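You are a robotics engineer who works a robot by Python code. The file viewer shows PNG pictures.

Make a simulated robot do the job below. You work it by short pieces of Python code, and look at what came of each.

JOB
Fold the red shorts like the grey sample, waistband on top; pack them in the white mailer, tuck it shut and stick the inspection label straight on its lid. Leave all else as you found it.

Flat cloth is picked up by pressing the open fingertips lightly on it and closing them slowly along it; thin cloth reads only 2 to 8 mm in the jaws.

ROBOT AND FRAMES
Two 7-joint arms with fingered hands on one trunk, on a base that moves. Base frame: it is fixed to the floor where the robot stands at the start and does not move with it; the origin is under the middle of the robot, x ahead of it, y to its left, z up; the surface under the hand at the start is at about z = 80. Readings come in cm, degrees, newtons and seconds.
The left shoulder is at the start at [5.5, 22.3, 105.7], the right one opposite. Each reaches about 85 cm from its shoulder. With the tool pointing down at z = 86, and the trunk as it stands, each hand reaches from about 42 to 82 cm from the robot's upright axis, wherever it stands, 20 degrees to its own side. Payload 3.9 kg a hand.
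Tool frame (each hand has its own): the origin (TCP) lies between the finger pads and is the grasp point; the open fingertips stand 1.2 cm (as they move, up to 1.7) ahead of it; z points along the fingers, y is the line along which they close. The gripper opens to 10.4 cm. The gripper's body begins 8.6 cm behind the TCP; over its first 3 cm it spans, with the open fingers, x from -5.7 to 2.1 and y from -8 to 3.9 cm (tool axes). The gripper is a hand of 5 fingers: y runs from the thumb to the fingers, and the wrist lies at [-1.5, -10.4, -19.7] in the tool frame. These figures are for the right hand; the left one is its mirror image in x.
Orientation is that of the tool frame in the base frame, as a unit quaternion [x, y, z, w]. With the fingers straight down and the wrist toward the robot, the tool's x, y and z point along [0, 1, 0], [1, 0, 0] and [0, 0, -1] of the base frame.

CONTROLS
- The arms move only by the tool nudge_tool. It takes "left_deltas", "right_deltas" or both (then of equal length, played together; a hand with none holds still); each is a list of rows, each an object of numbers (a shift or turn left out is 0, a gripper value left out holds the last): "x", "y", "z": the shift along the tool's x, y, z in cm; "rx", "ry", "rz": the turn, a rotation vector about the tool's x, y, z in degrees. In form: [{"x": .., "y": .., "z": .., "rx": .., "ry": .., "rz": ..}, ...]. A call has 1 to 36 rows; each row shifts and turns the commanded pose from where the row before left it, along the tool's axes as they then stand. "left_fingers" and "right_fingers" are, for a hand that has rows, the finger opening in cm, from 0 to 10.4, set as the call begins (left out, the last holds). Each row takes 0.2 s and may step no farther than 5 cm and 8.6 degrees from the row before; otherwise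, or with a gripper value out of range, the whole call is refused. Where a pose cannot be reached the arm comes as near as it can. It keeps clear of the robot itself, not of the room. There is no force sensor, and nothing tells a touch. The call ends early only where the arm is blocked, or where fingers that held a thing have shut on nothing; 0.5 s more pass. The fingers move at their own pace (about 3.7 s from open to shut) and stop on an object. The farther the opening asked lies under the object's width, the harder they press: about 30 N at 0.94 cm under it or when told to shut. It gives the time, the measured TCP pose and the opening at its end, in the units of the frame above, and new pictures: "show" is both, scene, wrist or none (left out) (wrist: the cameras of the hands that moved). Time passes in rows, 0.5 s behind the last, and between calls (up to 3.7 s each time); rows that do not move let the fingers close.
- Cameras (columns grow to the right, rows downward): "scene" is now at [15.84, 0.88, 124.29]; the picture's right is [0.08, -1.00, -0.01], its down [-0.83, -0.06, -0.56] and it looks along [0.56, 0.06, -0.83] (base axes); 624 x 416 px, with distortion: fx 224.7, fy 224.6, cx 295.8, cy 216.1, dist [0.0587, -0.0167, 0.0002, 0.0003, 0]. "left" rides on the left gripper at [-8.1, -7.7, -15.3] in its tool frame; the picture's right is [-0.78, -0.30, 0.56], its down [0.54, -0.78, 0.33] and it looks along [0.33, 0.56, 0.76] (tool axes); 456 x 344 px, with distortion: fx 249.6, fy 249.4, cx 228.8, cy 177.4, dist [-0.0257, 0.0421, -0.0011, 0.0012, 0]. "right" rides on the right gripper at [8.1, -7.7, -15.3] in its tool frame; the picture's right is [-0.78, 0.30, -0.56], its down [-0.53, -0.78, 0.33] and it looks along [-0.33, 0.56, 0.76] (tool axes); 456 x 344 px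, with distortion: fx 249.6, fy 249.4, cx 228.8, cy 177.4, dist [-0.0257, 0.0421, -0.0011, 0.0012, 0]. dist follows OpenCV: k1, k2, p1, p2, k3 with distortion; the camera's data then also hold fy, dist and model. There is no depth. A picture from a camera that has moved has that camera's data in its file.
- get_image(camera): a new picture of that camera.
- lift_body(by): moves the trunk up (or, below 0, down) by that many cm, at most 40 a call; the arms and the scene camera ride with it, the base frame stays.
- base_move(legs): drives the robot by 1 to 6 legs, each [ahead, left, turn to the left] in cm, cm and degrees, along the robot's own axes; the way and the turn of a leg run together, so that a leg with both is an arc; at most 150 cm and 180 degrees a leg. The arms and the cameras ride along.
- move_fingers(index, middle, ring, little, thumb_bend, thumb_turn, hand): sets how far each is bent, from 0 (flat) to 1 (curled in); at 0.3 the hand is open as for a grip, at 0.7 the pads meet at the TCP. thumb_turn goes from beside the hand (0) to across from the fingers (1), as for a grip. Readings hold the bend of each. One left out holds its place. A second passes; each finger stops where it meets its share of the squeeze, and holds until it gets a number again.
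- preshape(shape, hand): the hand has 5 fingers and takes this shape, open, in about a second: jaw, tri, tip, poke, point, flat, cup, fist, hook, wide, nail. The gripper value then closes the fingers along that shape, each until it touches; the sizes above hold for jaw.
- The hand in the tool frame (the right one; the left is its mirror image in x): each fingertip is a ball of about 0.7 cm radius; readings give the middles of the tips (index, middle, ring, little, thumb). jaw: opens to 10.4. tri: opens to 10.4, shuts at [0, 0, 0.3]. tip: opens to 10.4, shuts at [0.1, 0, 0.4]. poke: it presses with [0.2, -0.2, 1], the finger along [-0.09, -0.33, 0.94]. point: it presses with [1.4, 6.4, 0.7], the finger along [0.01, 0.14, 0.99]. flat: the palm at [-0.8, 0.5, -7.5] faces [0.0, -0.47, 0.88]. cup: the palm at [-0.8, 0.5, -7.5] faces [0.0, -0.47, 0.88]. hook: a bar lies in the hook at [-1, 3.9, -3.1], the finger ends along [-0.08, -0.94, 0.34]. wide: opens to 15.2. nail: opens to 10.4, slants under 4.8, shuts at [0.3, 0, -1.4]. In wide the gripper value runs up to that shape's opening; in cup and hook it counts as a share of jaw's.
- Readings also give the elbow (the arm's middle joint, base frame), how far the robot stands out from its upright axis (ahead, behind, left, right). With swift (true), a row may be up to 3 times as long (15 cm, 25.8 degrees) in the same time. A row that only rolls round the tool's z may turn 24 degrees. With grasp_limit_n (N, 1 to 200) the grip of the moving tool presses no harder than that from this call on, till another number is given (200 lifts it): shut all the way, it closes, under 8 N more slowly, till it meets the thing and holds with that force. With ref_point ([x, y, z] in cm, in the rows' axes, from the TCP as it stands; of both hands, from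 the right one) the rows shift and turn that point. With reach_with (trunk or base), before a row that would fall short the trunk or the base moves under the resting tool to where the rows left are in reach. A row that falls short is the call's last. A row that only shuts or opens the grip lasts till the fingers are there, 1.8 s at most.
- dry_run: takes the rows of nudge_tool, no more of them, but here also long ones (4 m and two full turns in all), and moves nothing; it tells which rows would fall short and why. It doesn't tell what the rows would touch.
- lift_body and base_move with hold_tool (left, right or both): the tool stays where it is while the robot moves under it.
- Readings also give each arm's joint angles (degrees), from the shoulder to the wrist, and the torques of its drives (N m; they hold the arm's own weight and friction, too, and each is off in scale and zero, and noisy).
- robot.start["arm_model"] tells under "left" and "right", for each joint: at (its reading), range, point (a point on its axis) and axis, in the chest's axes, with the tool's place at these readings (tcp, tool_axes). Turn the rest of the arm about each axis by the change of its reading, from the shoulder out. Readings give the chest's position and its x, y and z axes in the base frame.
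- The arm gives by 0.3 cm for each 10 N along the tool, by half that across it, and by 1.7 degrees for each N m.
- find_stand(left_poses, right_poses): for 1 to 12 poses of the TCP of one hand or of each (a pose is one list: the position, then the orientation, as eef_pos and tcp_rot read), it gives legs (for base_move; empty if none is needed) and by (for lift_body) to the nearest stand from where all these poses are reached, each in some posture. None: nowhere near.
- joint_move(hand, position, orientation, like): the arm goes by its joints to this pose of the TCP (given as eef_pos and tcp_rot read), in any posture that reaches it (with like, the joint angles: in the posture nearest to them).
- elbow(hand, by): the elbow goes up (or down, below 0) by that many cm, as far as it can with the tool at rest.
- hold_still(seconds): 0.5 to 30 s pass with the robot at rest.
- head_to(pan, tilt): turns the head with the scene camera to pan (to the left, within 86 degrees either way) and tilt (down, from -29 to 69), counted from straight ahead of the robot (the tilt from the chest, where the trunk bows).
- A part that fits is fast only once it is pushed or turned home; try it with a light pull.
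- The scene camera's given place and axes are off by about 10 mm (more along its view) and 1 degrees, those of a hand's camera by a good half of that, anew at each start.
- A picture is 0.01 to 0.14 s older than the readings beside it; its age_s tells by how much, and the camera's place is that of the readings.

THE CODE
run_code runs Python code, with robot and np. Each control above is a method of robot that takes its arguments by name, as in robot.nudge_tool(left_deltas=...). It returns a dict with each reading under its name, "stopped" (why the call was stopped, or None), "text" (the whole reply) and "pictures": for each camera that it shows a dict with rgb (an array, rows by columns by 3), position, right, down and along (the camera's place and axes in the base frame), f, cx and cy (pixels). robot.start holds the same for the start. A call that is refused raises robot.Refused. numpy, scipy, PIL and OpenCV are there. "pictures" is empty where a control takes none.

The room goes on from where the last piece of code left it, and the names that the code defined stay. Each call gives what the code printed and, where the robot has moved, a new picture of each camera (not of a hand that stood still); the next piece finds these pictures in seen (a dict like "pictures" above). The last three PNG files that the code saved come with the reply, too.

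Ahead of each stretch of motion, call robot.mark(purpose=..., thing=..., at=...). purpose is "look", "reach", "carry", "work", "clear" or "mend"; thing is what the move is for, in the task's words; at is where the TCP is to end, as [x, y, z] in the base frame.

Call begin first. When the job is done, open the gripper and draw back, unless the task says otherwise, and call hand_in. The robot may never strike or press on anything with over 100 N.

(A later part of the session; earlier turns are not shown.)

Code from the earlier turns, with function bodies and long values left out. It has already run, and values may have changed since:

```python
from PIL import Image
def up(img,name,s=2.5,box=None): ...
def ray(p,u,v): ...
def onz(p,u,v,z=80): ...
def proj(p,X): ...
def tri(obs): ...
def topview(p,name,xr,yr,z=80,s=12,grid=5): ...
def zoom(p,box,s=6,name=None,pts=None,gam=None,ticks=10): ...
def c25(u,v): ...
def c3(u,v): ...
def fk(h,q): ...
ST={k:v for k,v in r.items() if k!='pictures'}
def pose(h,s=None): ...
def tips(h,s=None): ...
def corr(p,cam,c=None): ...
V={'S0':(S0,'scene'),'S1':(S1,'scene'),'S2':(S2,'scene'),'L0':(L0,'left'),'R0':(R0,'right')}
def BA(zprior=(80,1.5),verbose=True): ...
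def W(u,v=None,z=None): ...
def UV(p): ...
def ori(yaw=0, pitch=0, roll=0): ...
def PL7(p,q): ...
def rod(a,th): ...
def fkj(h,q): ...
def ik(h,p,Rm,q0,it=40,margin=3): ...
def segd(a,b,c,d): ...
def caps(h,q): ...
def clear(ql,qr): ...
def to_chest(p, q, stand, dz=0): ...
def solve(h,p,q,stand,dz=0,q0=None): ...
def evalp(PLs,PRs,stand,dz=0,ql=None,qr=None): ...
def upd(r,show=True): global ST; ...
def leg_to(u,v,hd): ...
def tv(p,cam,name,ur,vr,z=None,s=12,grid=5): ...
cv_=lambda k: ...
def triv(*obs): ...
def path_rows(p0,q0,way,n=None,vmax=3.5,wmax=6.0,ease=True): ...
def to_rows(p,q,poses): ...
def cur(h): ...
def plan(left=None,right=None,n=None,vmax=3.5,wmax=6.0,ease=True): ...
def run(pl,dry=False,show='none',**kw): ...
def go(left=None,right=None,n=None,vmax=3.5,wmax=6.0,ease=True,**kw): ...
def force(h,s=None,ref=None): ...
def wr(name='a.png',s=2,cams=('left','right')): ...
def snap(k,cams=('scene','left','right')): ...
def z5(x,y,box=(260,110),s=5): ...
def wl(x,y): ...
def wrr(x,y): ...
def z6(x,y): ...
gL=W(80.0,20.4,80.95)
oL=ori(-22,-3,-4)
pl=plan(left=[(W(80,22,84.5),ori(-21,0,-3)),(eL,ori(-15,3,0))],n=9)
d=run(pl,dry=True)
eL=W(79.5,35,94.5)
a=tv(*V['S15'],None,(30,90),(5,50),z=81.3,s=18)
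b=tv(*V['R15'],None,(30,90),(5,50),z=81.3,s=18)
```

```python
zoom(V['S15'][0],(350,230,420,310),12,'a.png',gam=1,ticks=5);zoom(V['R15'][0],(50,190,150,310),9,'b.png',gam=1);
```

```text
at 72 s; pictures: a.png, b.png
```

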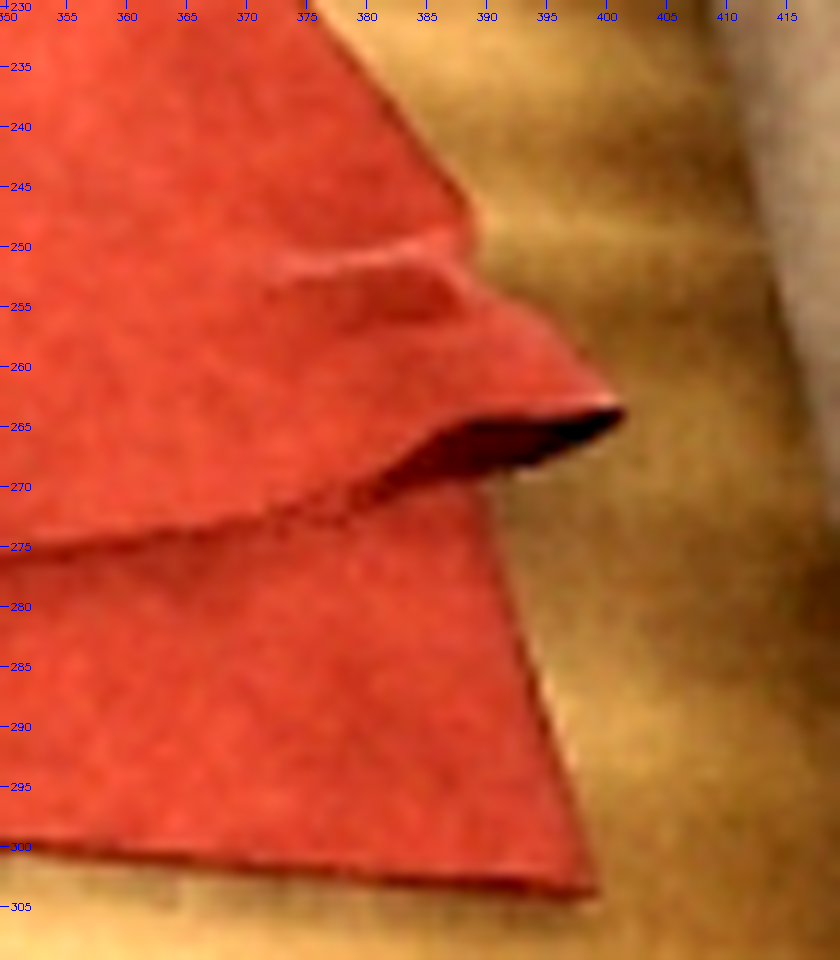

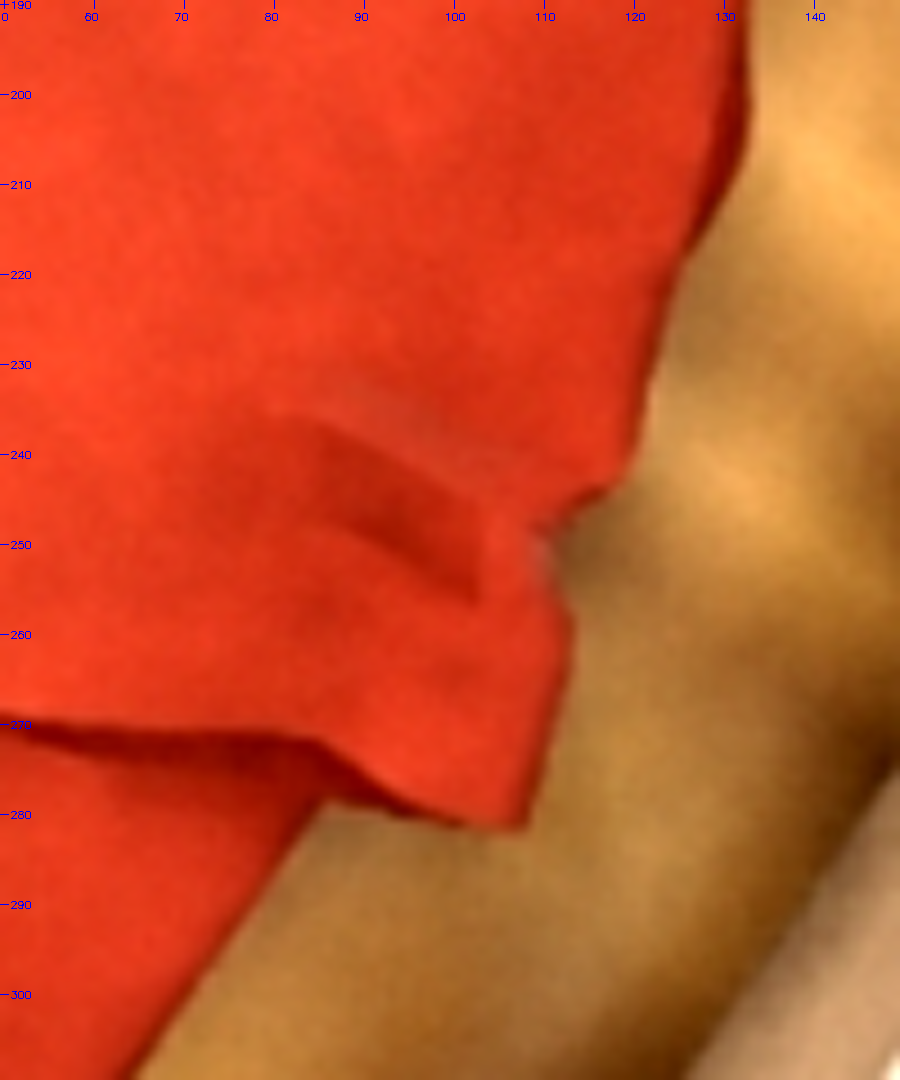

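```python
print('corner',triv(('S15',(401.5,263.7)),('R15',(108,281.5))))
print('hem top kink',triv(('S15',(387.5,264.3)),('R15',(84,271.5))))
print('crease low',triv(('S15',(388.5,256)),('R15',(102.5,256.5))))
print('crease top',triv(('S15',(384.5,250)),('R15',(103,246))))
print('edge',triv(('S15',(389.5,248)),('R15',(119,243))))
print('low edge',UV(onz(cv_('S15'),389.5,270,80.3)),UV(onz(cv_('R15'),85,279,80.3)),UV(onz(cv_('S15'),399.5,304,80.3)))
```

```text
corner (array([44.4, 10.3, 82.2]), [0.02, 0.02])
hem top kink (array([44. , 13. , 82.1]), [0.09, 0.09])
crease low (array([46.2, 12.5, 81.9]), [0.06, 0.06])
crease top (array([47. , 13.4, 82.9]), [0.16, 0.16])
edge (array([48.4, 12. , 81.8]), [0.03, 0.03])
low edge [43.7054548  12.28630126 80.3       ] [43.54524531 12.19342526 80.3       ] [36.61152476 11.37105863 80.3       ]
at 72 s; pictures: none, as the robot has not moved
```

```python
gR=W(45.5,11.9,82.3)
for (y0,p0,r0),(y1,p1,r1) in (((10,22,-18),(20,10,-18)),((15,18,-20),(30,5,-20)),((15,15,-20),(20,0,-20))):
    print((y0,p0,r0),(y1,p1,r1))
    go(right=[(gR+W(-0.5,0.8,5),ori(y0,p0,r0)),(gR,ori(y0,p0,r0)),(W(38,13.5,83),ori(y1,p1,r1))],dry=True)
```

```text
(10, 22, -18) (20, 10, -18)
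11 rows: right hand would fall short: row 10, 11 (row 10: joint 4 at its end (1 is at the shoulder); short by 3.1 cm and 3.0 degrees; the last pose is in reach with the trunk moved by 5.0 cm; with reach_with the robot looks for a place from which the rows are in reach)
right fingertips at the last pose, as now bent (base frame): [[41.1, 21.0, 83.6], [42.0, 19.6, 83.9], [42.6, 18.2, 84.8], [42.4, 17.1, 86.9], [31.2, 14.7, 81.8]]
(15, 18, -20) (30, 5, -20)
12 rows: right hand would fall short: row 11, 12 (row 11: joint 4 at its end (1 is at the shoulder); short by 2.5 cm and 3.0 degrees; the last pose is in reach with the trunk moved by 5.0 cm; with reach_with the robot looks for a place from which the rows are in reach)
right fingertips at the last pose, as now bent (base frame): [[40.6, 21.7, 83.1], [41.7, 20.4, 83.5], [42.5, 19.2, 84.5], [42.6, 18.3, 86.6], [31.7, 14.0, 82.3]]
(15, 15, -20) (20, 0, -20)
11 rows: every row is in reach
right fingertips at the last pose, as now bent (base frame): [[41.3, 20.7, 82.6], [42.1, 19.3, 83.0], [42.8, 18.0, 84.0], [42.9, 17.1, 86.2], [31.0, 15.0, 82.8]]
at 74 s; pictures: scene
```

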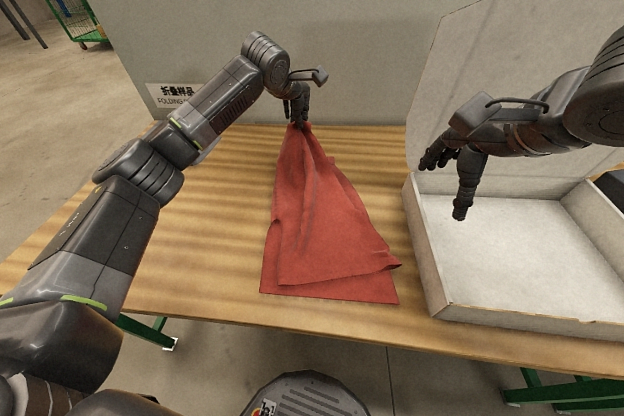

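```python
oR=ori(10,22,-18);gR=W(45.6,11.9,82.3)
robot.mark(purpose='mend',thing='upper hem corner of the red shorts',at=list(gR))
pl=plan(right=[(W(45,12,90),ori(10,15,-14)),(gR+W(-1.1,0,0.8),oR),(gR,oR)],n=13)
d=run(pl,dry=True)
if 'every row' in d['text']:
    r=run(pl,right_fingers=4.0)
    print(UV(tips('right')).round(2).tolist())
    wr(s=3,cams=('right',))
```

```text
13 rows: every row is in reach
right fingertips at the last pose, as now bent (base frame): [[48.9, 19.6, 84.0], [49.6, 18.1, 84.4], [49.9, 16.6, 85.3], [49.2, 15.5, 87.2], [39.0, 14.7, 80.0]]
t 77.3 stopped None
  left [79.51 35.24 94.5 ] w 0.0 q [91.9, 29.2, -61.2, 65.9, 53.1, -69.5, 27.2] el [ 44.  58. 103.]
  right [45.71 12.02 82.31] w 3.89 q [115.4, 25.7, -129.9, 139.9, -164.3, 85.7, -76.4] el [ 32. -13. 113.]
  base [ 3.9 27.6] -9.8 chest [2.62, 27.68, 106.31]
  err right [0.11 0.12 0.01] [ 0.  -0.2  0.1]
[[48.18, 13.3, 82.71], [48.61, 11.72, 83.29], [48.68, 10.23, 84.18], [48.61, 9.11, 85.79], [43.3, 11.16, 81.03]]
at 77 s; pictures: scene, right, a.png
```

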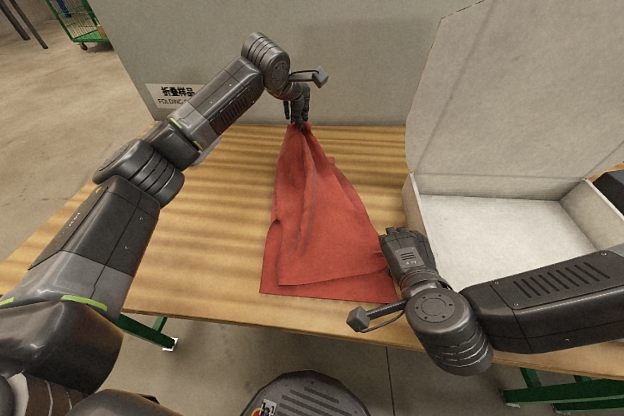

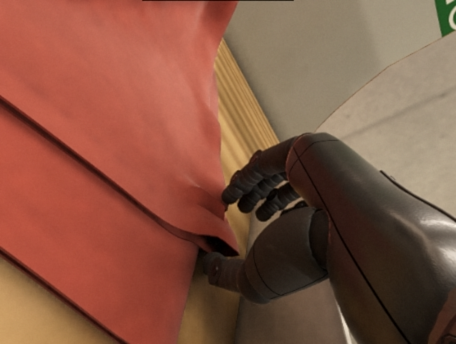

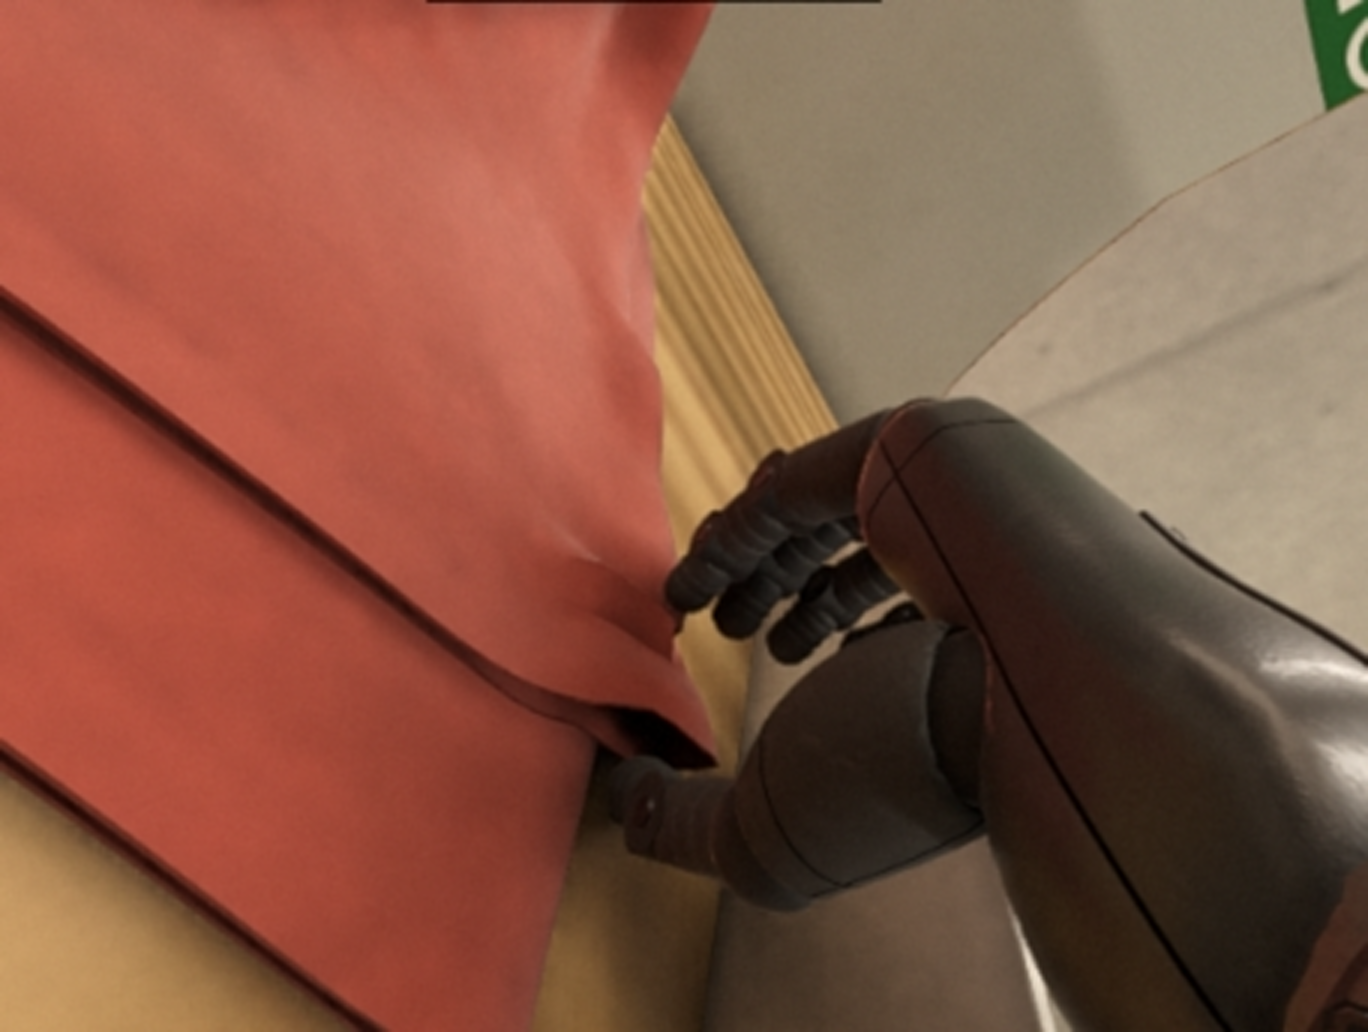

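```python
pl=plan(right=[(gR+W(1.0,0.15,0),oR)],n=2);pl['right']+=[pl['right'][-1]]*7
r=run(pl,right_fingers=0)
print(ST['right_fingertips']);wr(s=3,cams=('right',))
```

```text
t 80.2 stopped None
  left [79.51 35.25 94.49] w 0.0 q [91.9, 29.2, -61.2, 66.0, 53.1, -69.6, 27.2] el [ 44.  58. 103.]
  right [46.65 12.1  82.32] w 0.0 q [115.6, 25.8, -129.5, 138.2, -163.9, 83.9, -77.1] el [ 32. -13. 113.]
  base [ 3.9 27.6] -9.8 chest [2.63, 27.69, 106.31]
  err right [0.05 0.05 0.02] [-0.  -0.2  0.2]
[[0.71, 0.35, 0.54], [-0.99, 0.37, 0.39], [-2.77, 0.0, -0.05], [-4.3, 0.2, -1.32], [-0.07, -0.2, 0.26]]
at 80 s; pictures: scene, right, a.png
```

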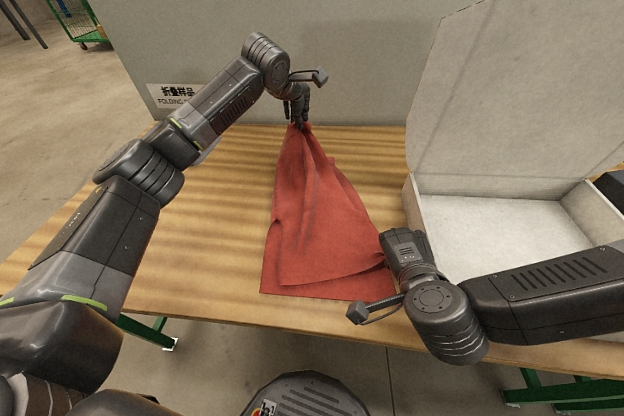

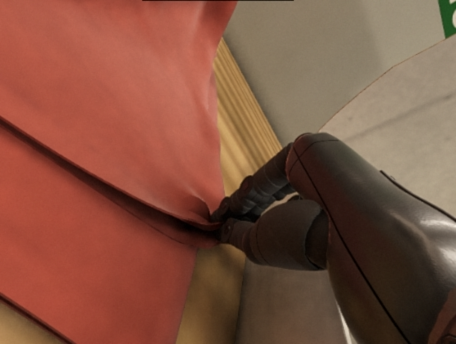

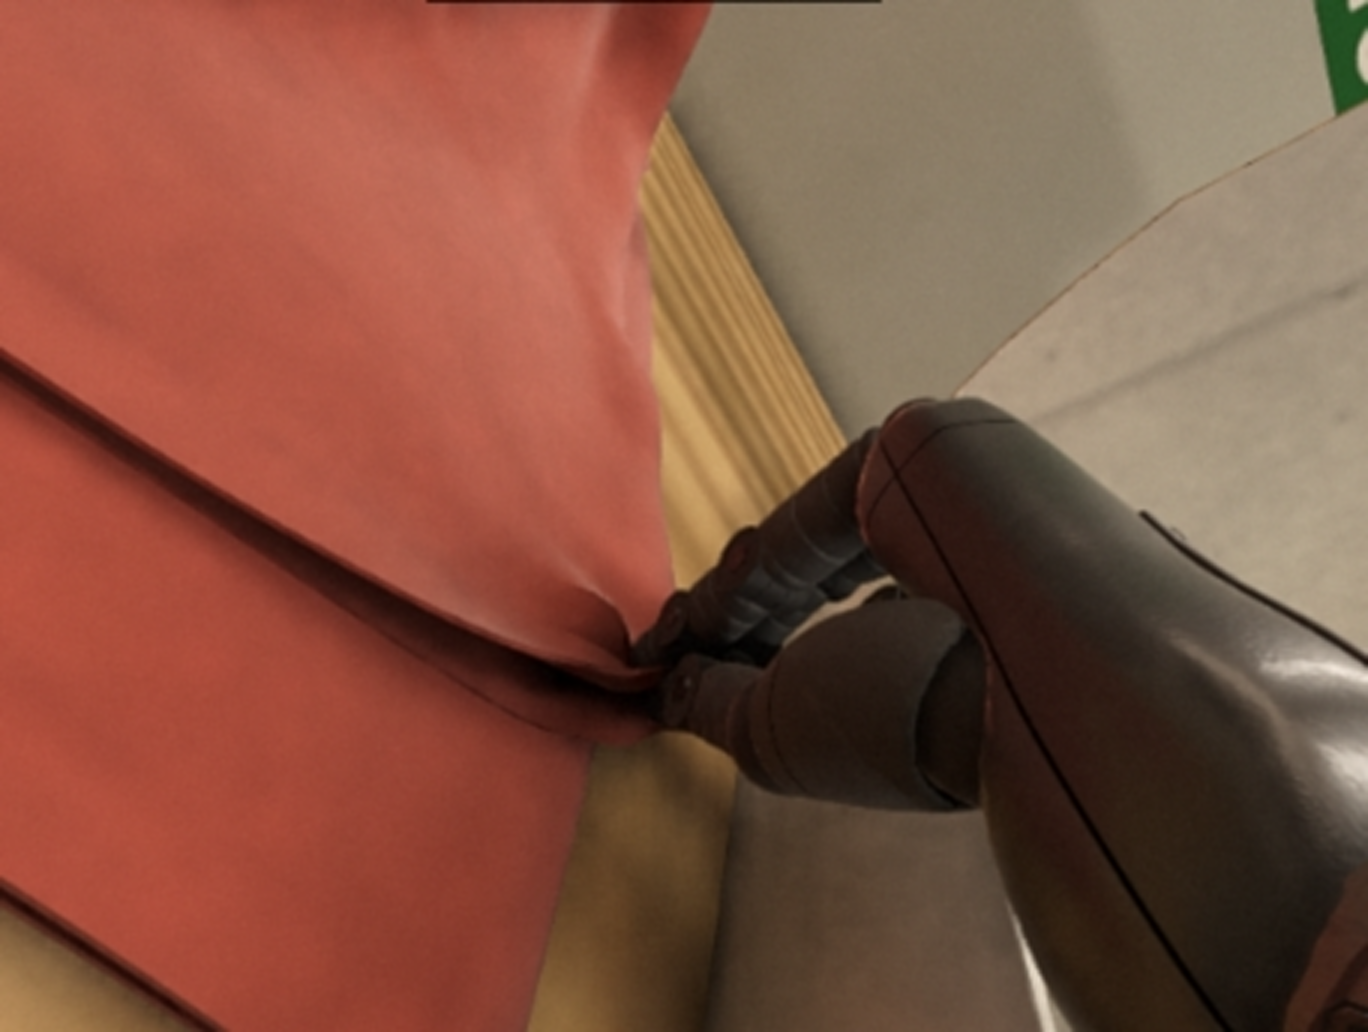

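```python
eL=W(81,28.2,83.3);eR=W(39,13.4,82.8)
robot.mark(purpose='work',thing='lay the upper half of the red shorts straight',at=list(eL))
pl=plan(left=[(eL,ori(-12,-3,0))],right=[(W(43,13.2,83.6),ori(14,12,-18)),(eR,ori(16,3,-18))],n=12)
d=run(pl,dry=True)
if 'every row' in d['text']:
    r=run(pl)
    snap(16)
    a=tv(*V['S16'],None,(30,90),(5,50),z=81.3,s=18)
    Image.fromarray(a).save('a.png');wr('b.png')
```

```text
12 rows: every row is in reach
left fingertips at the last pose, as now bent (base frame): [[77.5, 36.6, 82.9], [77.5, 38.3, 82.9], [77.6, 39.9, 83.3], [78.0, 41.5, 84.5], [76.3, 37.3, 83.1]]
right fingertips at the last pose, as now bent (base frame): [[37.5, 18.4, 82.2], [38.1, 16.9, 82.8], [38.4, 15.3, 83.7], [38.9, 14.4, 85.4], [37.2, 17.5, 82.6]]
t 83.3 stopped None
  left [81.   28.37 83.34] w 0.0 q [89.4, 9.9, -63.4, 37.0, 51.4, -64.7, 23.2] el [ 46.  47. 101.]
  right [39.1  13.45 82.82] w 0.0 q [121.3, 22.7, -120.6, 143.4, -135.1, 81.9, -82.4] el [ 32. -11. 116.]
  base [ 3.9 27.6] -9.8 chest [2.64, 27.64, 106.31]
  err left [-0.    0.17  0.04] [-0.1 -0.2 -0.1]
  err right [0.1  0.05 0.02] [ 0.2 -0.1  0.1]
at 83 s; pictures: scene, right, left, a.png, b.png
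```

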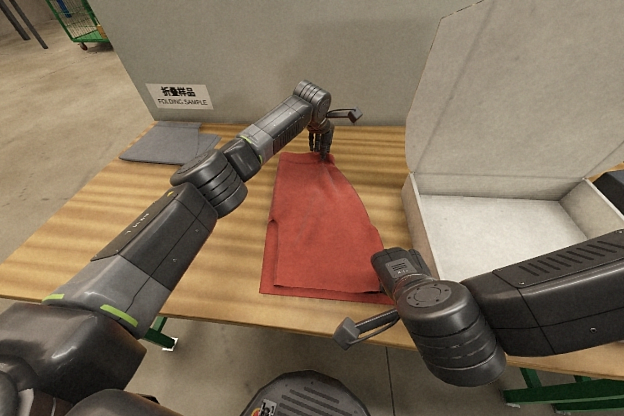

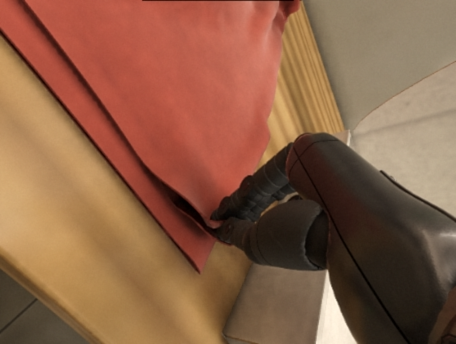

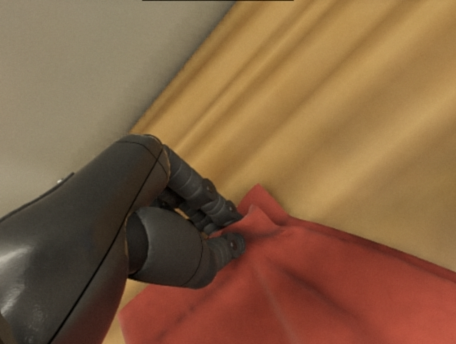

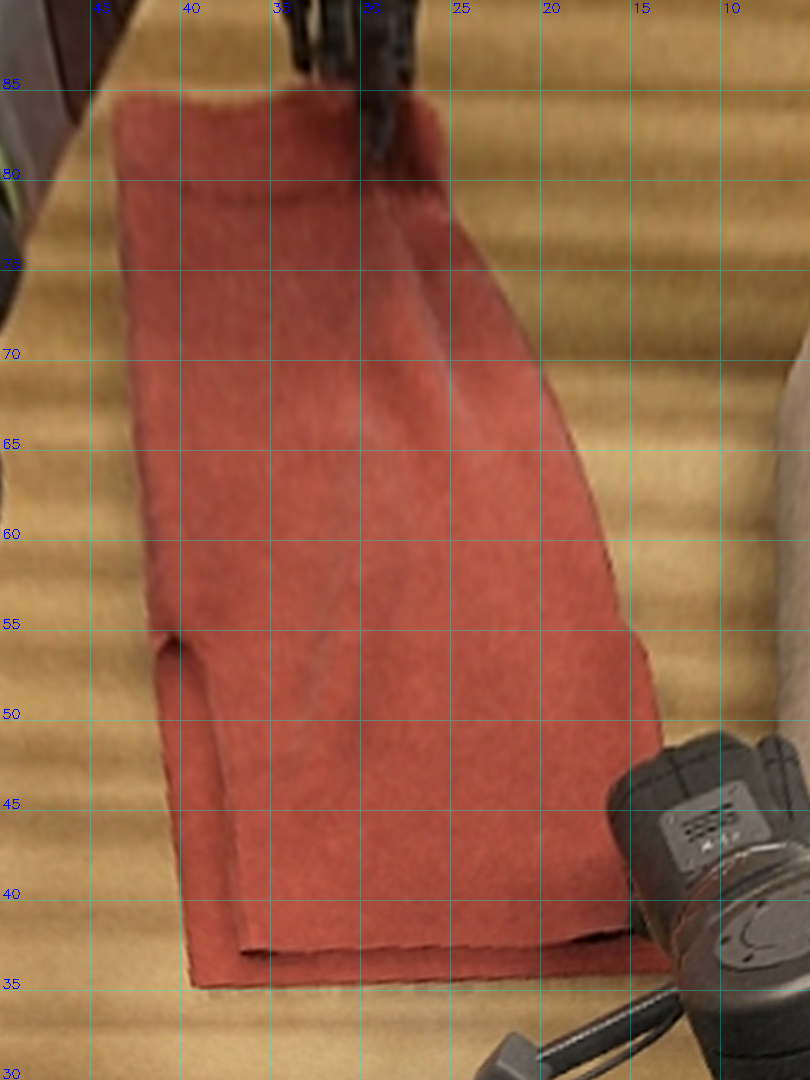

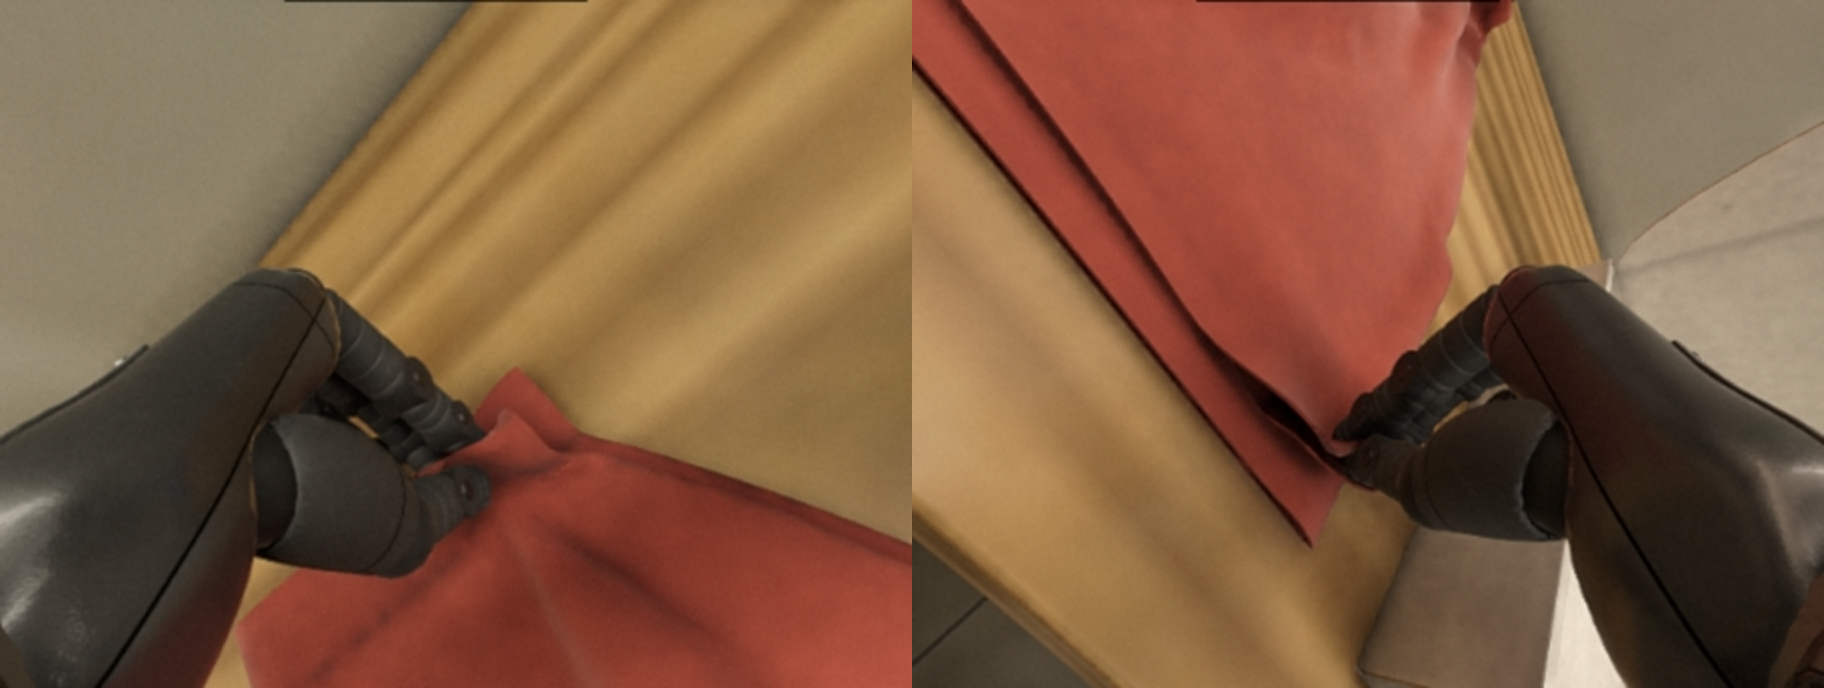

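```python
eL=W(62,42,96);eR=W(55,14,96)
robot.mark(purpose='clear',thing='red shorts',at=list(eL))
pl=plan(left=[(W(80.5,28.6,87.5),ori(-12,0,0)),(eL,ori(-15))],right=[(W(39,13.4,87.5),ori(15,0,-15)),(eR,ori(12,0,-5))],n=12)
for h in pl: pl[h]=[cur(h)]*5+pl[h]
d=run(pl,dry=True)
if 'every row' in d['text']:
    r=run(pl,left_fingers=7,right_fingers=7)
    snap(17)
    a=tv(*V['S17'],None,(30,90),(5,50),z=81.0,s=18)
    Image.fromarray(a).save('a.png');wr('b.png')
    zoom(V['S17'][0],(240,130,420,320),6,'c.png',gam=1);
```

```text
17 rows: every row is in reach
left fingertips at the last pose, as now bent (base frame): [[57.1, 48.2, 95.6], [57.1, 49.9, 95.6], [57.3, 51.5, 96.0], [57.7, 53.1, 97.2], [55.9, 49.0, 95.7]]
right fingertips at the last pose, as now bent (base frame): [[53.3, 20.9, 95.5], [54.0, 19.3, 95.6], [54.1, 17.5, 96.3], [54.7, 16.2, 97.7], [53.1, 20.0, 95.8]]
t 88.4 stopped None
  left [62.   42.2  95.94] w 7.1 q [87.1, 52.7, -55.2, 108.0, 64.1, -89.3, 42.0] el [ 38.  70. 102.]
  right [55.12 14.1  96.02] w 6.93 q [128.5, 28.3, -107.3, 106.2, -100.7, 63.2, -120.5] el [ 29. -14. 120.]
  base [ 3.9 27.6] -9.8 chest [2.57, 27.73, 106.33]
  err left [ 0.    0.2  -0.06] [-0.3  0.   0. ]
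  err right [0.12 0.1  0.02] [-0.3 -0.1  0.2]
at 88 s; pictures: scene, right, left, a.png, b.png, c.png
```

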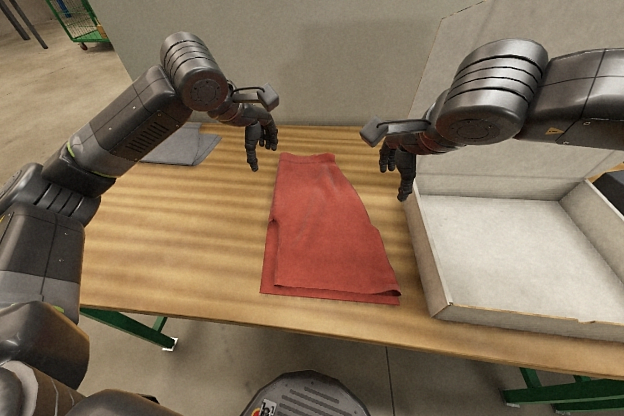

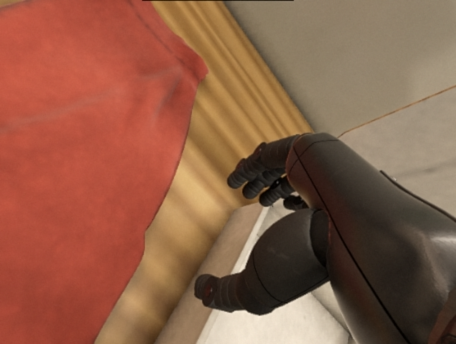

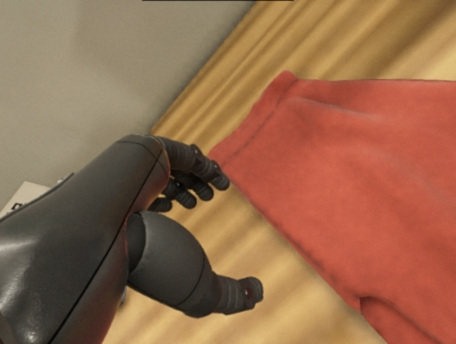

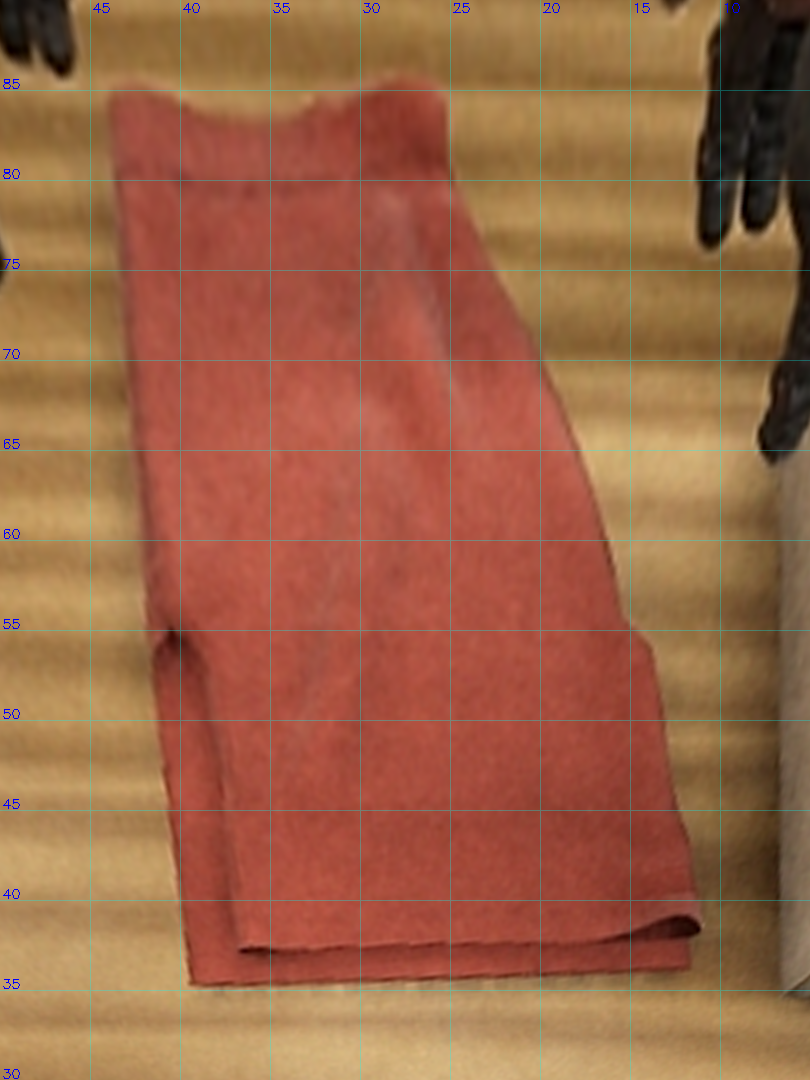

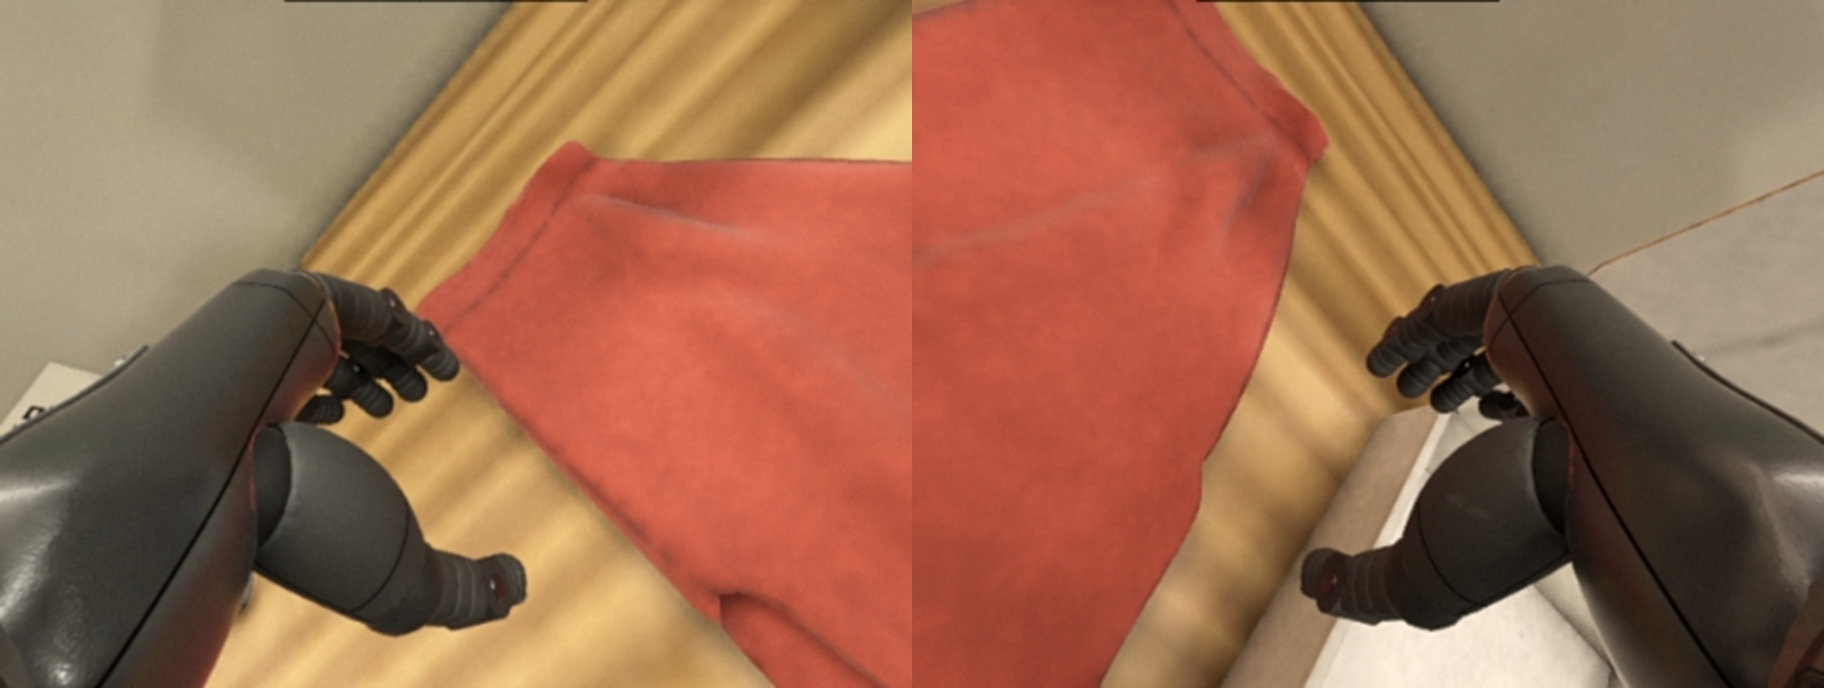

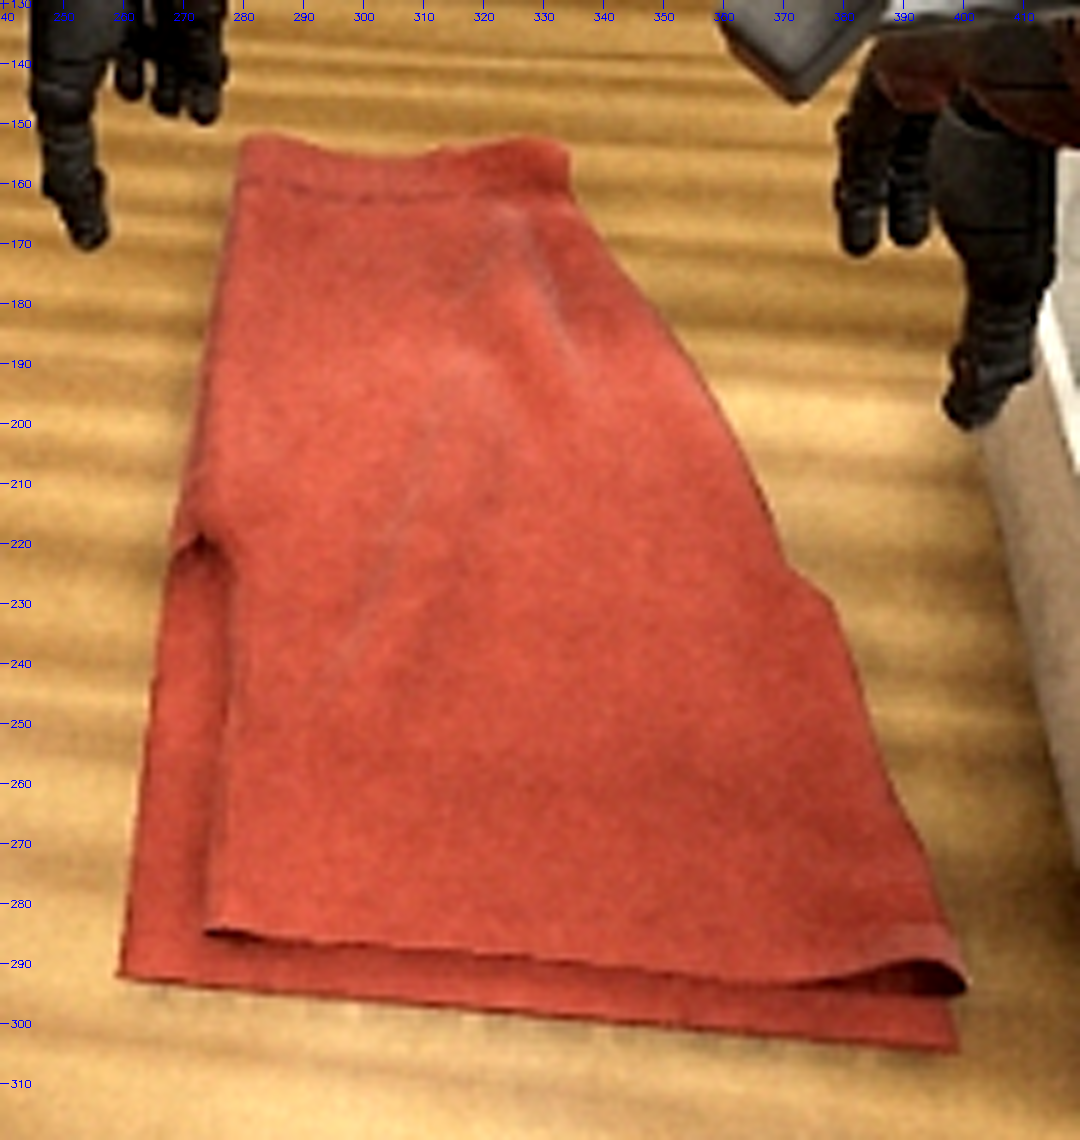

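```python
def oY(h,p=0,y=10,ro=7): 
    return ori(3-y,p,-ro) if h=='left' else ori(3+y,p,ro)
gL=W(56.9,37.2,81.1);gR=W(57.8,19.3,81.1)
def both(du,dv,z,p=0,rot=0):
    return [(W(56.9+du+rot,37.2+dv,z),oY('left',p))],[(W(57.8+du-rot,19.3+dv,z),oY('right',p))]
Lw=[];Rw=[]
for a in ((0,0,86),(0,0,81.1),(8,5,93),(16,6,105),(12,6,102),(-5,6,84,20)):
    l,r_=both(*a);Lw+=l;Rw+=r_
pl=plan(left=Lw,right=Rw,n=36)
d=run(pl,dry=True)
for h,g,sg in(('left',gL,-1),('right',gR,1)):
    print(h,'cam',UV(g+oY(h).apply([8.1*sg,-7.7,-15.3])).round(1),UV(g+oY(h).apply(np.array(ST[h+'_fingertips']))).round(2).tolist())
```

```text
36 rows: right hand would fall short: row 21 (row 21: joint 7 at its end (1 is at the shoulder); short by 0.5 cm and 0.0 degrees; another posture of the arm reaches the last pose; with reach_with the robot looks for a place from which the rows are in reach)
left fingertips at the last pose, as now bent (base frame): [[50.8, 48.4, 85.1], [50.8, 50.1, 84.9], [50.7, 51.7, 85.1], [50.5, 53.4, 86.2], [42.8, 48.7, 82.2]]
right fingertips at the last pose, as now bent (base frame): [[53.5, 32.9, 85.1], [54.0, 31.3, 84.9], [54.5, 29.7, 85.0], [54.7, 28.1, 86.2], [46.0, 30.0, 82.3]]
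left cam [48.5 32.  97.3] [[60.99, 36.06, 80.81], [61.13, 37.69, 80.52], [61.38, 39.35, 80.78], [61.82, 41.08, 81.9], [52.59, 37.64, 80.85]]
right cam [48.9 23.6 97.3] [[61.78, 20.91, 80.83], [62.16, 19.22, 80.59], [62.45, 17.63, 80.74], [63.04, 16.04, 81.86], [53.61, 18.44, 80.8]]
at 88 s; pictures: scene
```

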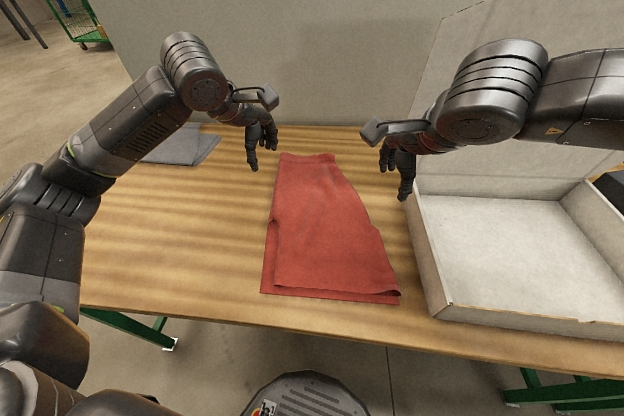

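```python
Lw=[];Rw=[]
for a in ((0,0,86),(0,0,81.1,-2),(8,5,93,10),(16,6,105,22),(12,6,102,22),(-5,6,84,22)):
    l,r_=both(*a);Lw+=l;Rw+=r_
d=run(plan(left=Lw,right=Rw,n=36),dry=True)
if 'every row' in d['text']:
    robot.mark(purpose='reach',thing='cross fold line of the red shorts',at=list(gL))
    l1,r1=both(0,0,85.5,-2);l2,r2=both(0,0,81.25,-2)
    REF=ST
    r=go(left=l1+l2,right=r1+r2,n=10)
    for h in('left','right'): print(UV(tips(h)).round(2).tolist())
    wr()
```

```text
36 rows: every row is in reach
left fingertips at the last pose, as now bent (base frame): [[50.7, 48.4, 85.3], [50.7, 50.1, 85.1], [50.6, 51.7, 85.3], [50.3, 53.5, 86.3], [42.8, 48.7, 82.1]]
right fingertips at the last pose, as now bent (base frame): [[53.4, 32.9, 85.3], [54.0, 31.3, 85.1], [54.4, 29.7, 85.2], [54.6, 28.0, 86.3], [46.0, 30.0, 82.1]]
t 90.9 stopped None
  left [56.95 37.39 81.73] w 7.06 q [69.2, 52.7, -62.2, 119.7, 46.7, -79.6, 66.0] el [36. 70. 96.]
  right [58.01 19.4  81.68] w 6.86 q [109.5, 22.3, -111.4, 97.2, -113.4, 46.7, -112.2] el [ 34. -11. 111.]
  base [ 3.9 27.6] -9.8 chest [2.38, 27.71, 106.31]
  err left [0.05 0.19 0.48] [ 0.  -0.7  0. ]
  err right [0.21 0.1  0.43] [ 0.  -0.7  0.1]
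[[61.03, 36.24, 81.35], [61.1, 37.91, 81.22], [61.43, 39.53, 81.32], [61.9, 41.25, 82.44], [52.64, 37.85, 81.57]]
[[61.98, 21.04, 81.31], [62.27, 19.37, 81.14], [62.66, 17.75, 81.24], [63.29, 16.18, 82.36], [53.82, 18.52, 81.48]]
at 91 s; pictures: scene, right, left, a.png
```

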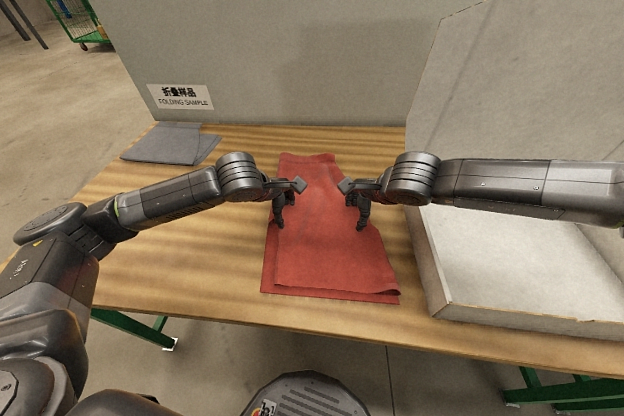

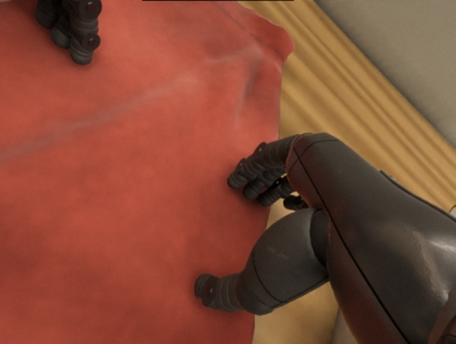

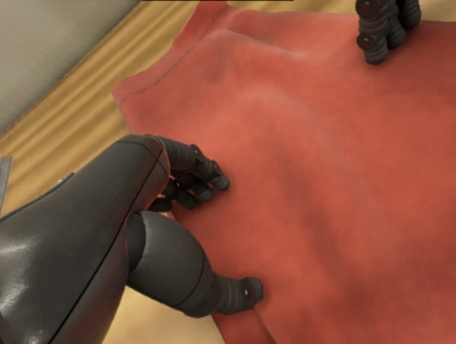

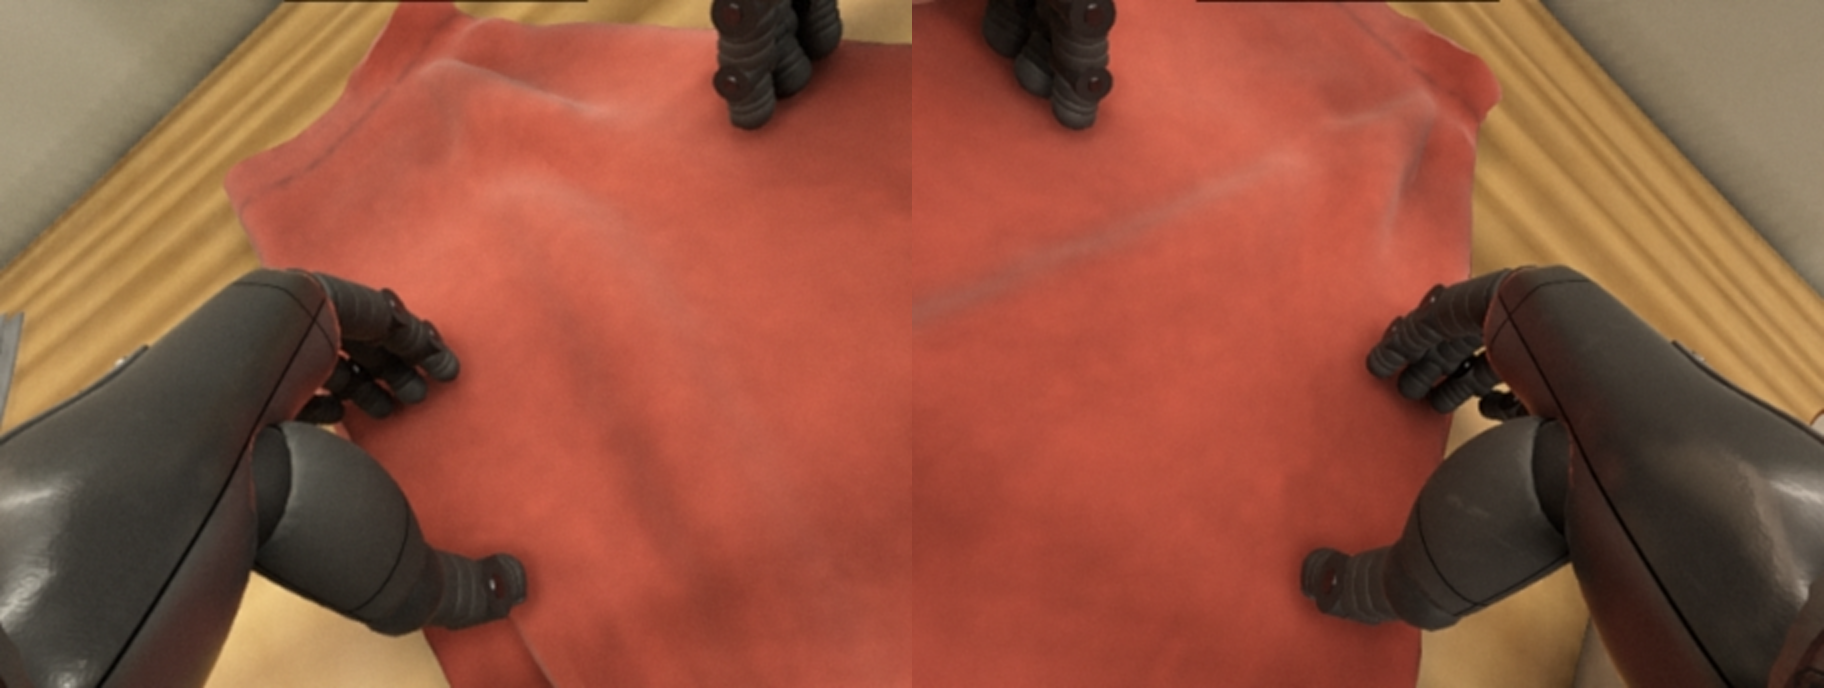

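```python
robot.mark(purpose='work',thing='pinch the cross fold line of the red shorts',at=list(gL))
l2,r2=both(0,0,81.2,-4.2)
r=go(left=l2,right=r2,n=2)
for h in('left','right'): print(UV(tips(h)).round(2).tolist())
l3,r3=both(0,0,81.2,-4.2)
pl=plan(left=l3,right=r3,n=14)
r=run(pl,left_fingers=0,right_fingers=0)
for h in('left','right'): print(ST[h+'_fingertips'])
snap(18)
tv(*V['S18'],'a.png',(30,90),(5,50),z=81.0,s=18);wr('b.png')
```

```text
t 91.9 stopped None
  left [57.02 37.41 81.88] w 7.03 q [69.8, 52.3, -61.9, 118.6, 48.6, -80.2, 65.0] el [36. 70. 96.]
  right [58.06 19.43 81.78] w 6.86 q [109.7, 21.5, -111.2, 95.5, -109.6, 47.4, -115.2] el [ 34. -11. 111.]
  base [ 3.9 27.6] -9.8 chest [2.33, 27.73, 106.29]
  err left [0.12 0.21 0.68] [-0.1 -1.7  0.2]
  err right [0.26 0.13 0.58] [ 0.1 -1.2 -0.1]
[[61.09, 36.25, 81.42], [61.21, 37.96, 81.21], [61.59, 39.58, 81.35], [61.98, 41.26, 82.49], [52.7, 37.87, 81.82]]
[[62.0, 21.07, 81.28], [62.26, 19.32, 81.12], [62.69, 17.78, 81.22], [63.35, 16.22, 82.34], [53.86, 18.54, 81.71]]
t 97.8 stopped None
  left [56.99 37.26 81.69] w 0.0 q [70.0, 51.9, -61.9, 118.0, 49.8, -80.6, 64.6] el [36. 70. 96.]
  right [57.94 19.43 81.52] w 0.07 q [109.6, 21.5, -111.2, 95.3, -108.6, 47.4, -116.1] el [ 34. -11. 111.]
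  base [ 3.9 27.6] -9.8 chest [2.47, 27.71, 106.29]
  err left [0.09 0.06 0.49] [-0.2 -0.5  0. ]
  err right [0.14 0.13 0.32] [ 0.  -0.3  0.2]
[[-0.69, 0.55, 0.58], [0.98, 0.88, 0.24], [2.77, 0.21, 0.06], [4.24, 0.35, -1.25], [-0.11, -0.94, 0.35]]
[[0.58, -0.2, 0.29], [-1.05, 1.36, 0.26], [-2.65, 0.44, 0.03], [-4.29, 0.45, -1.16], [-0.29, 0.4, -0.11]]
at 99 s; pictures: scene, right, left, a.png, b.png
```

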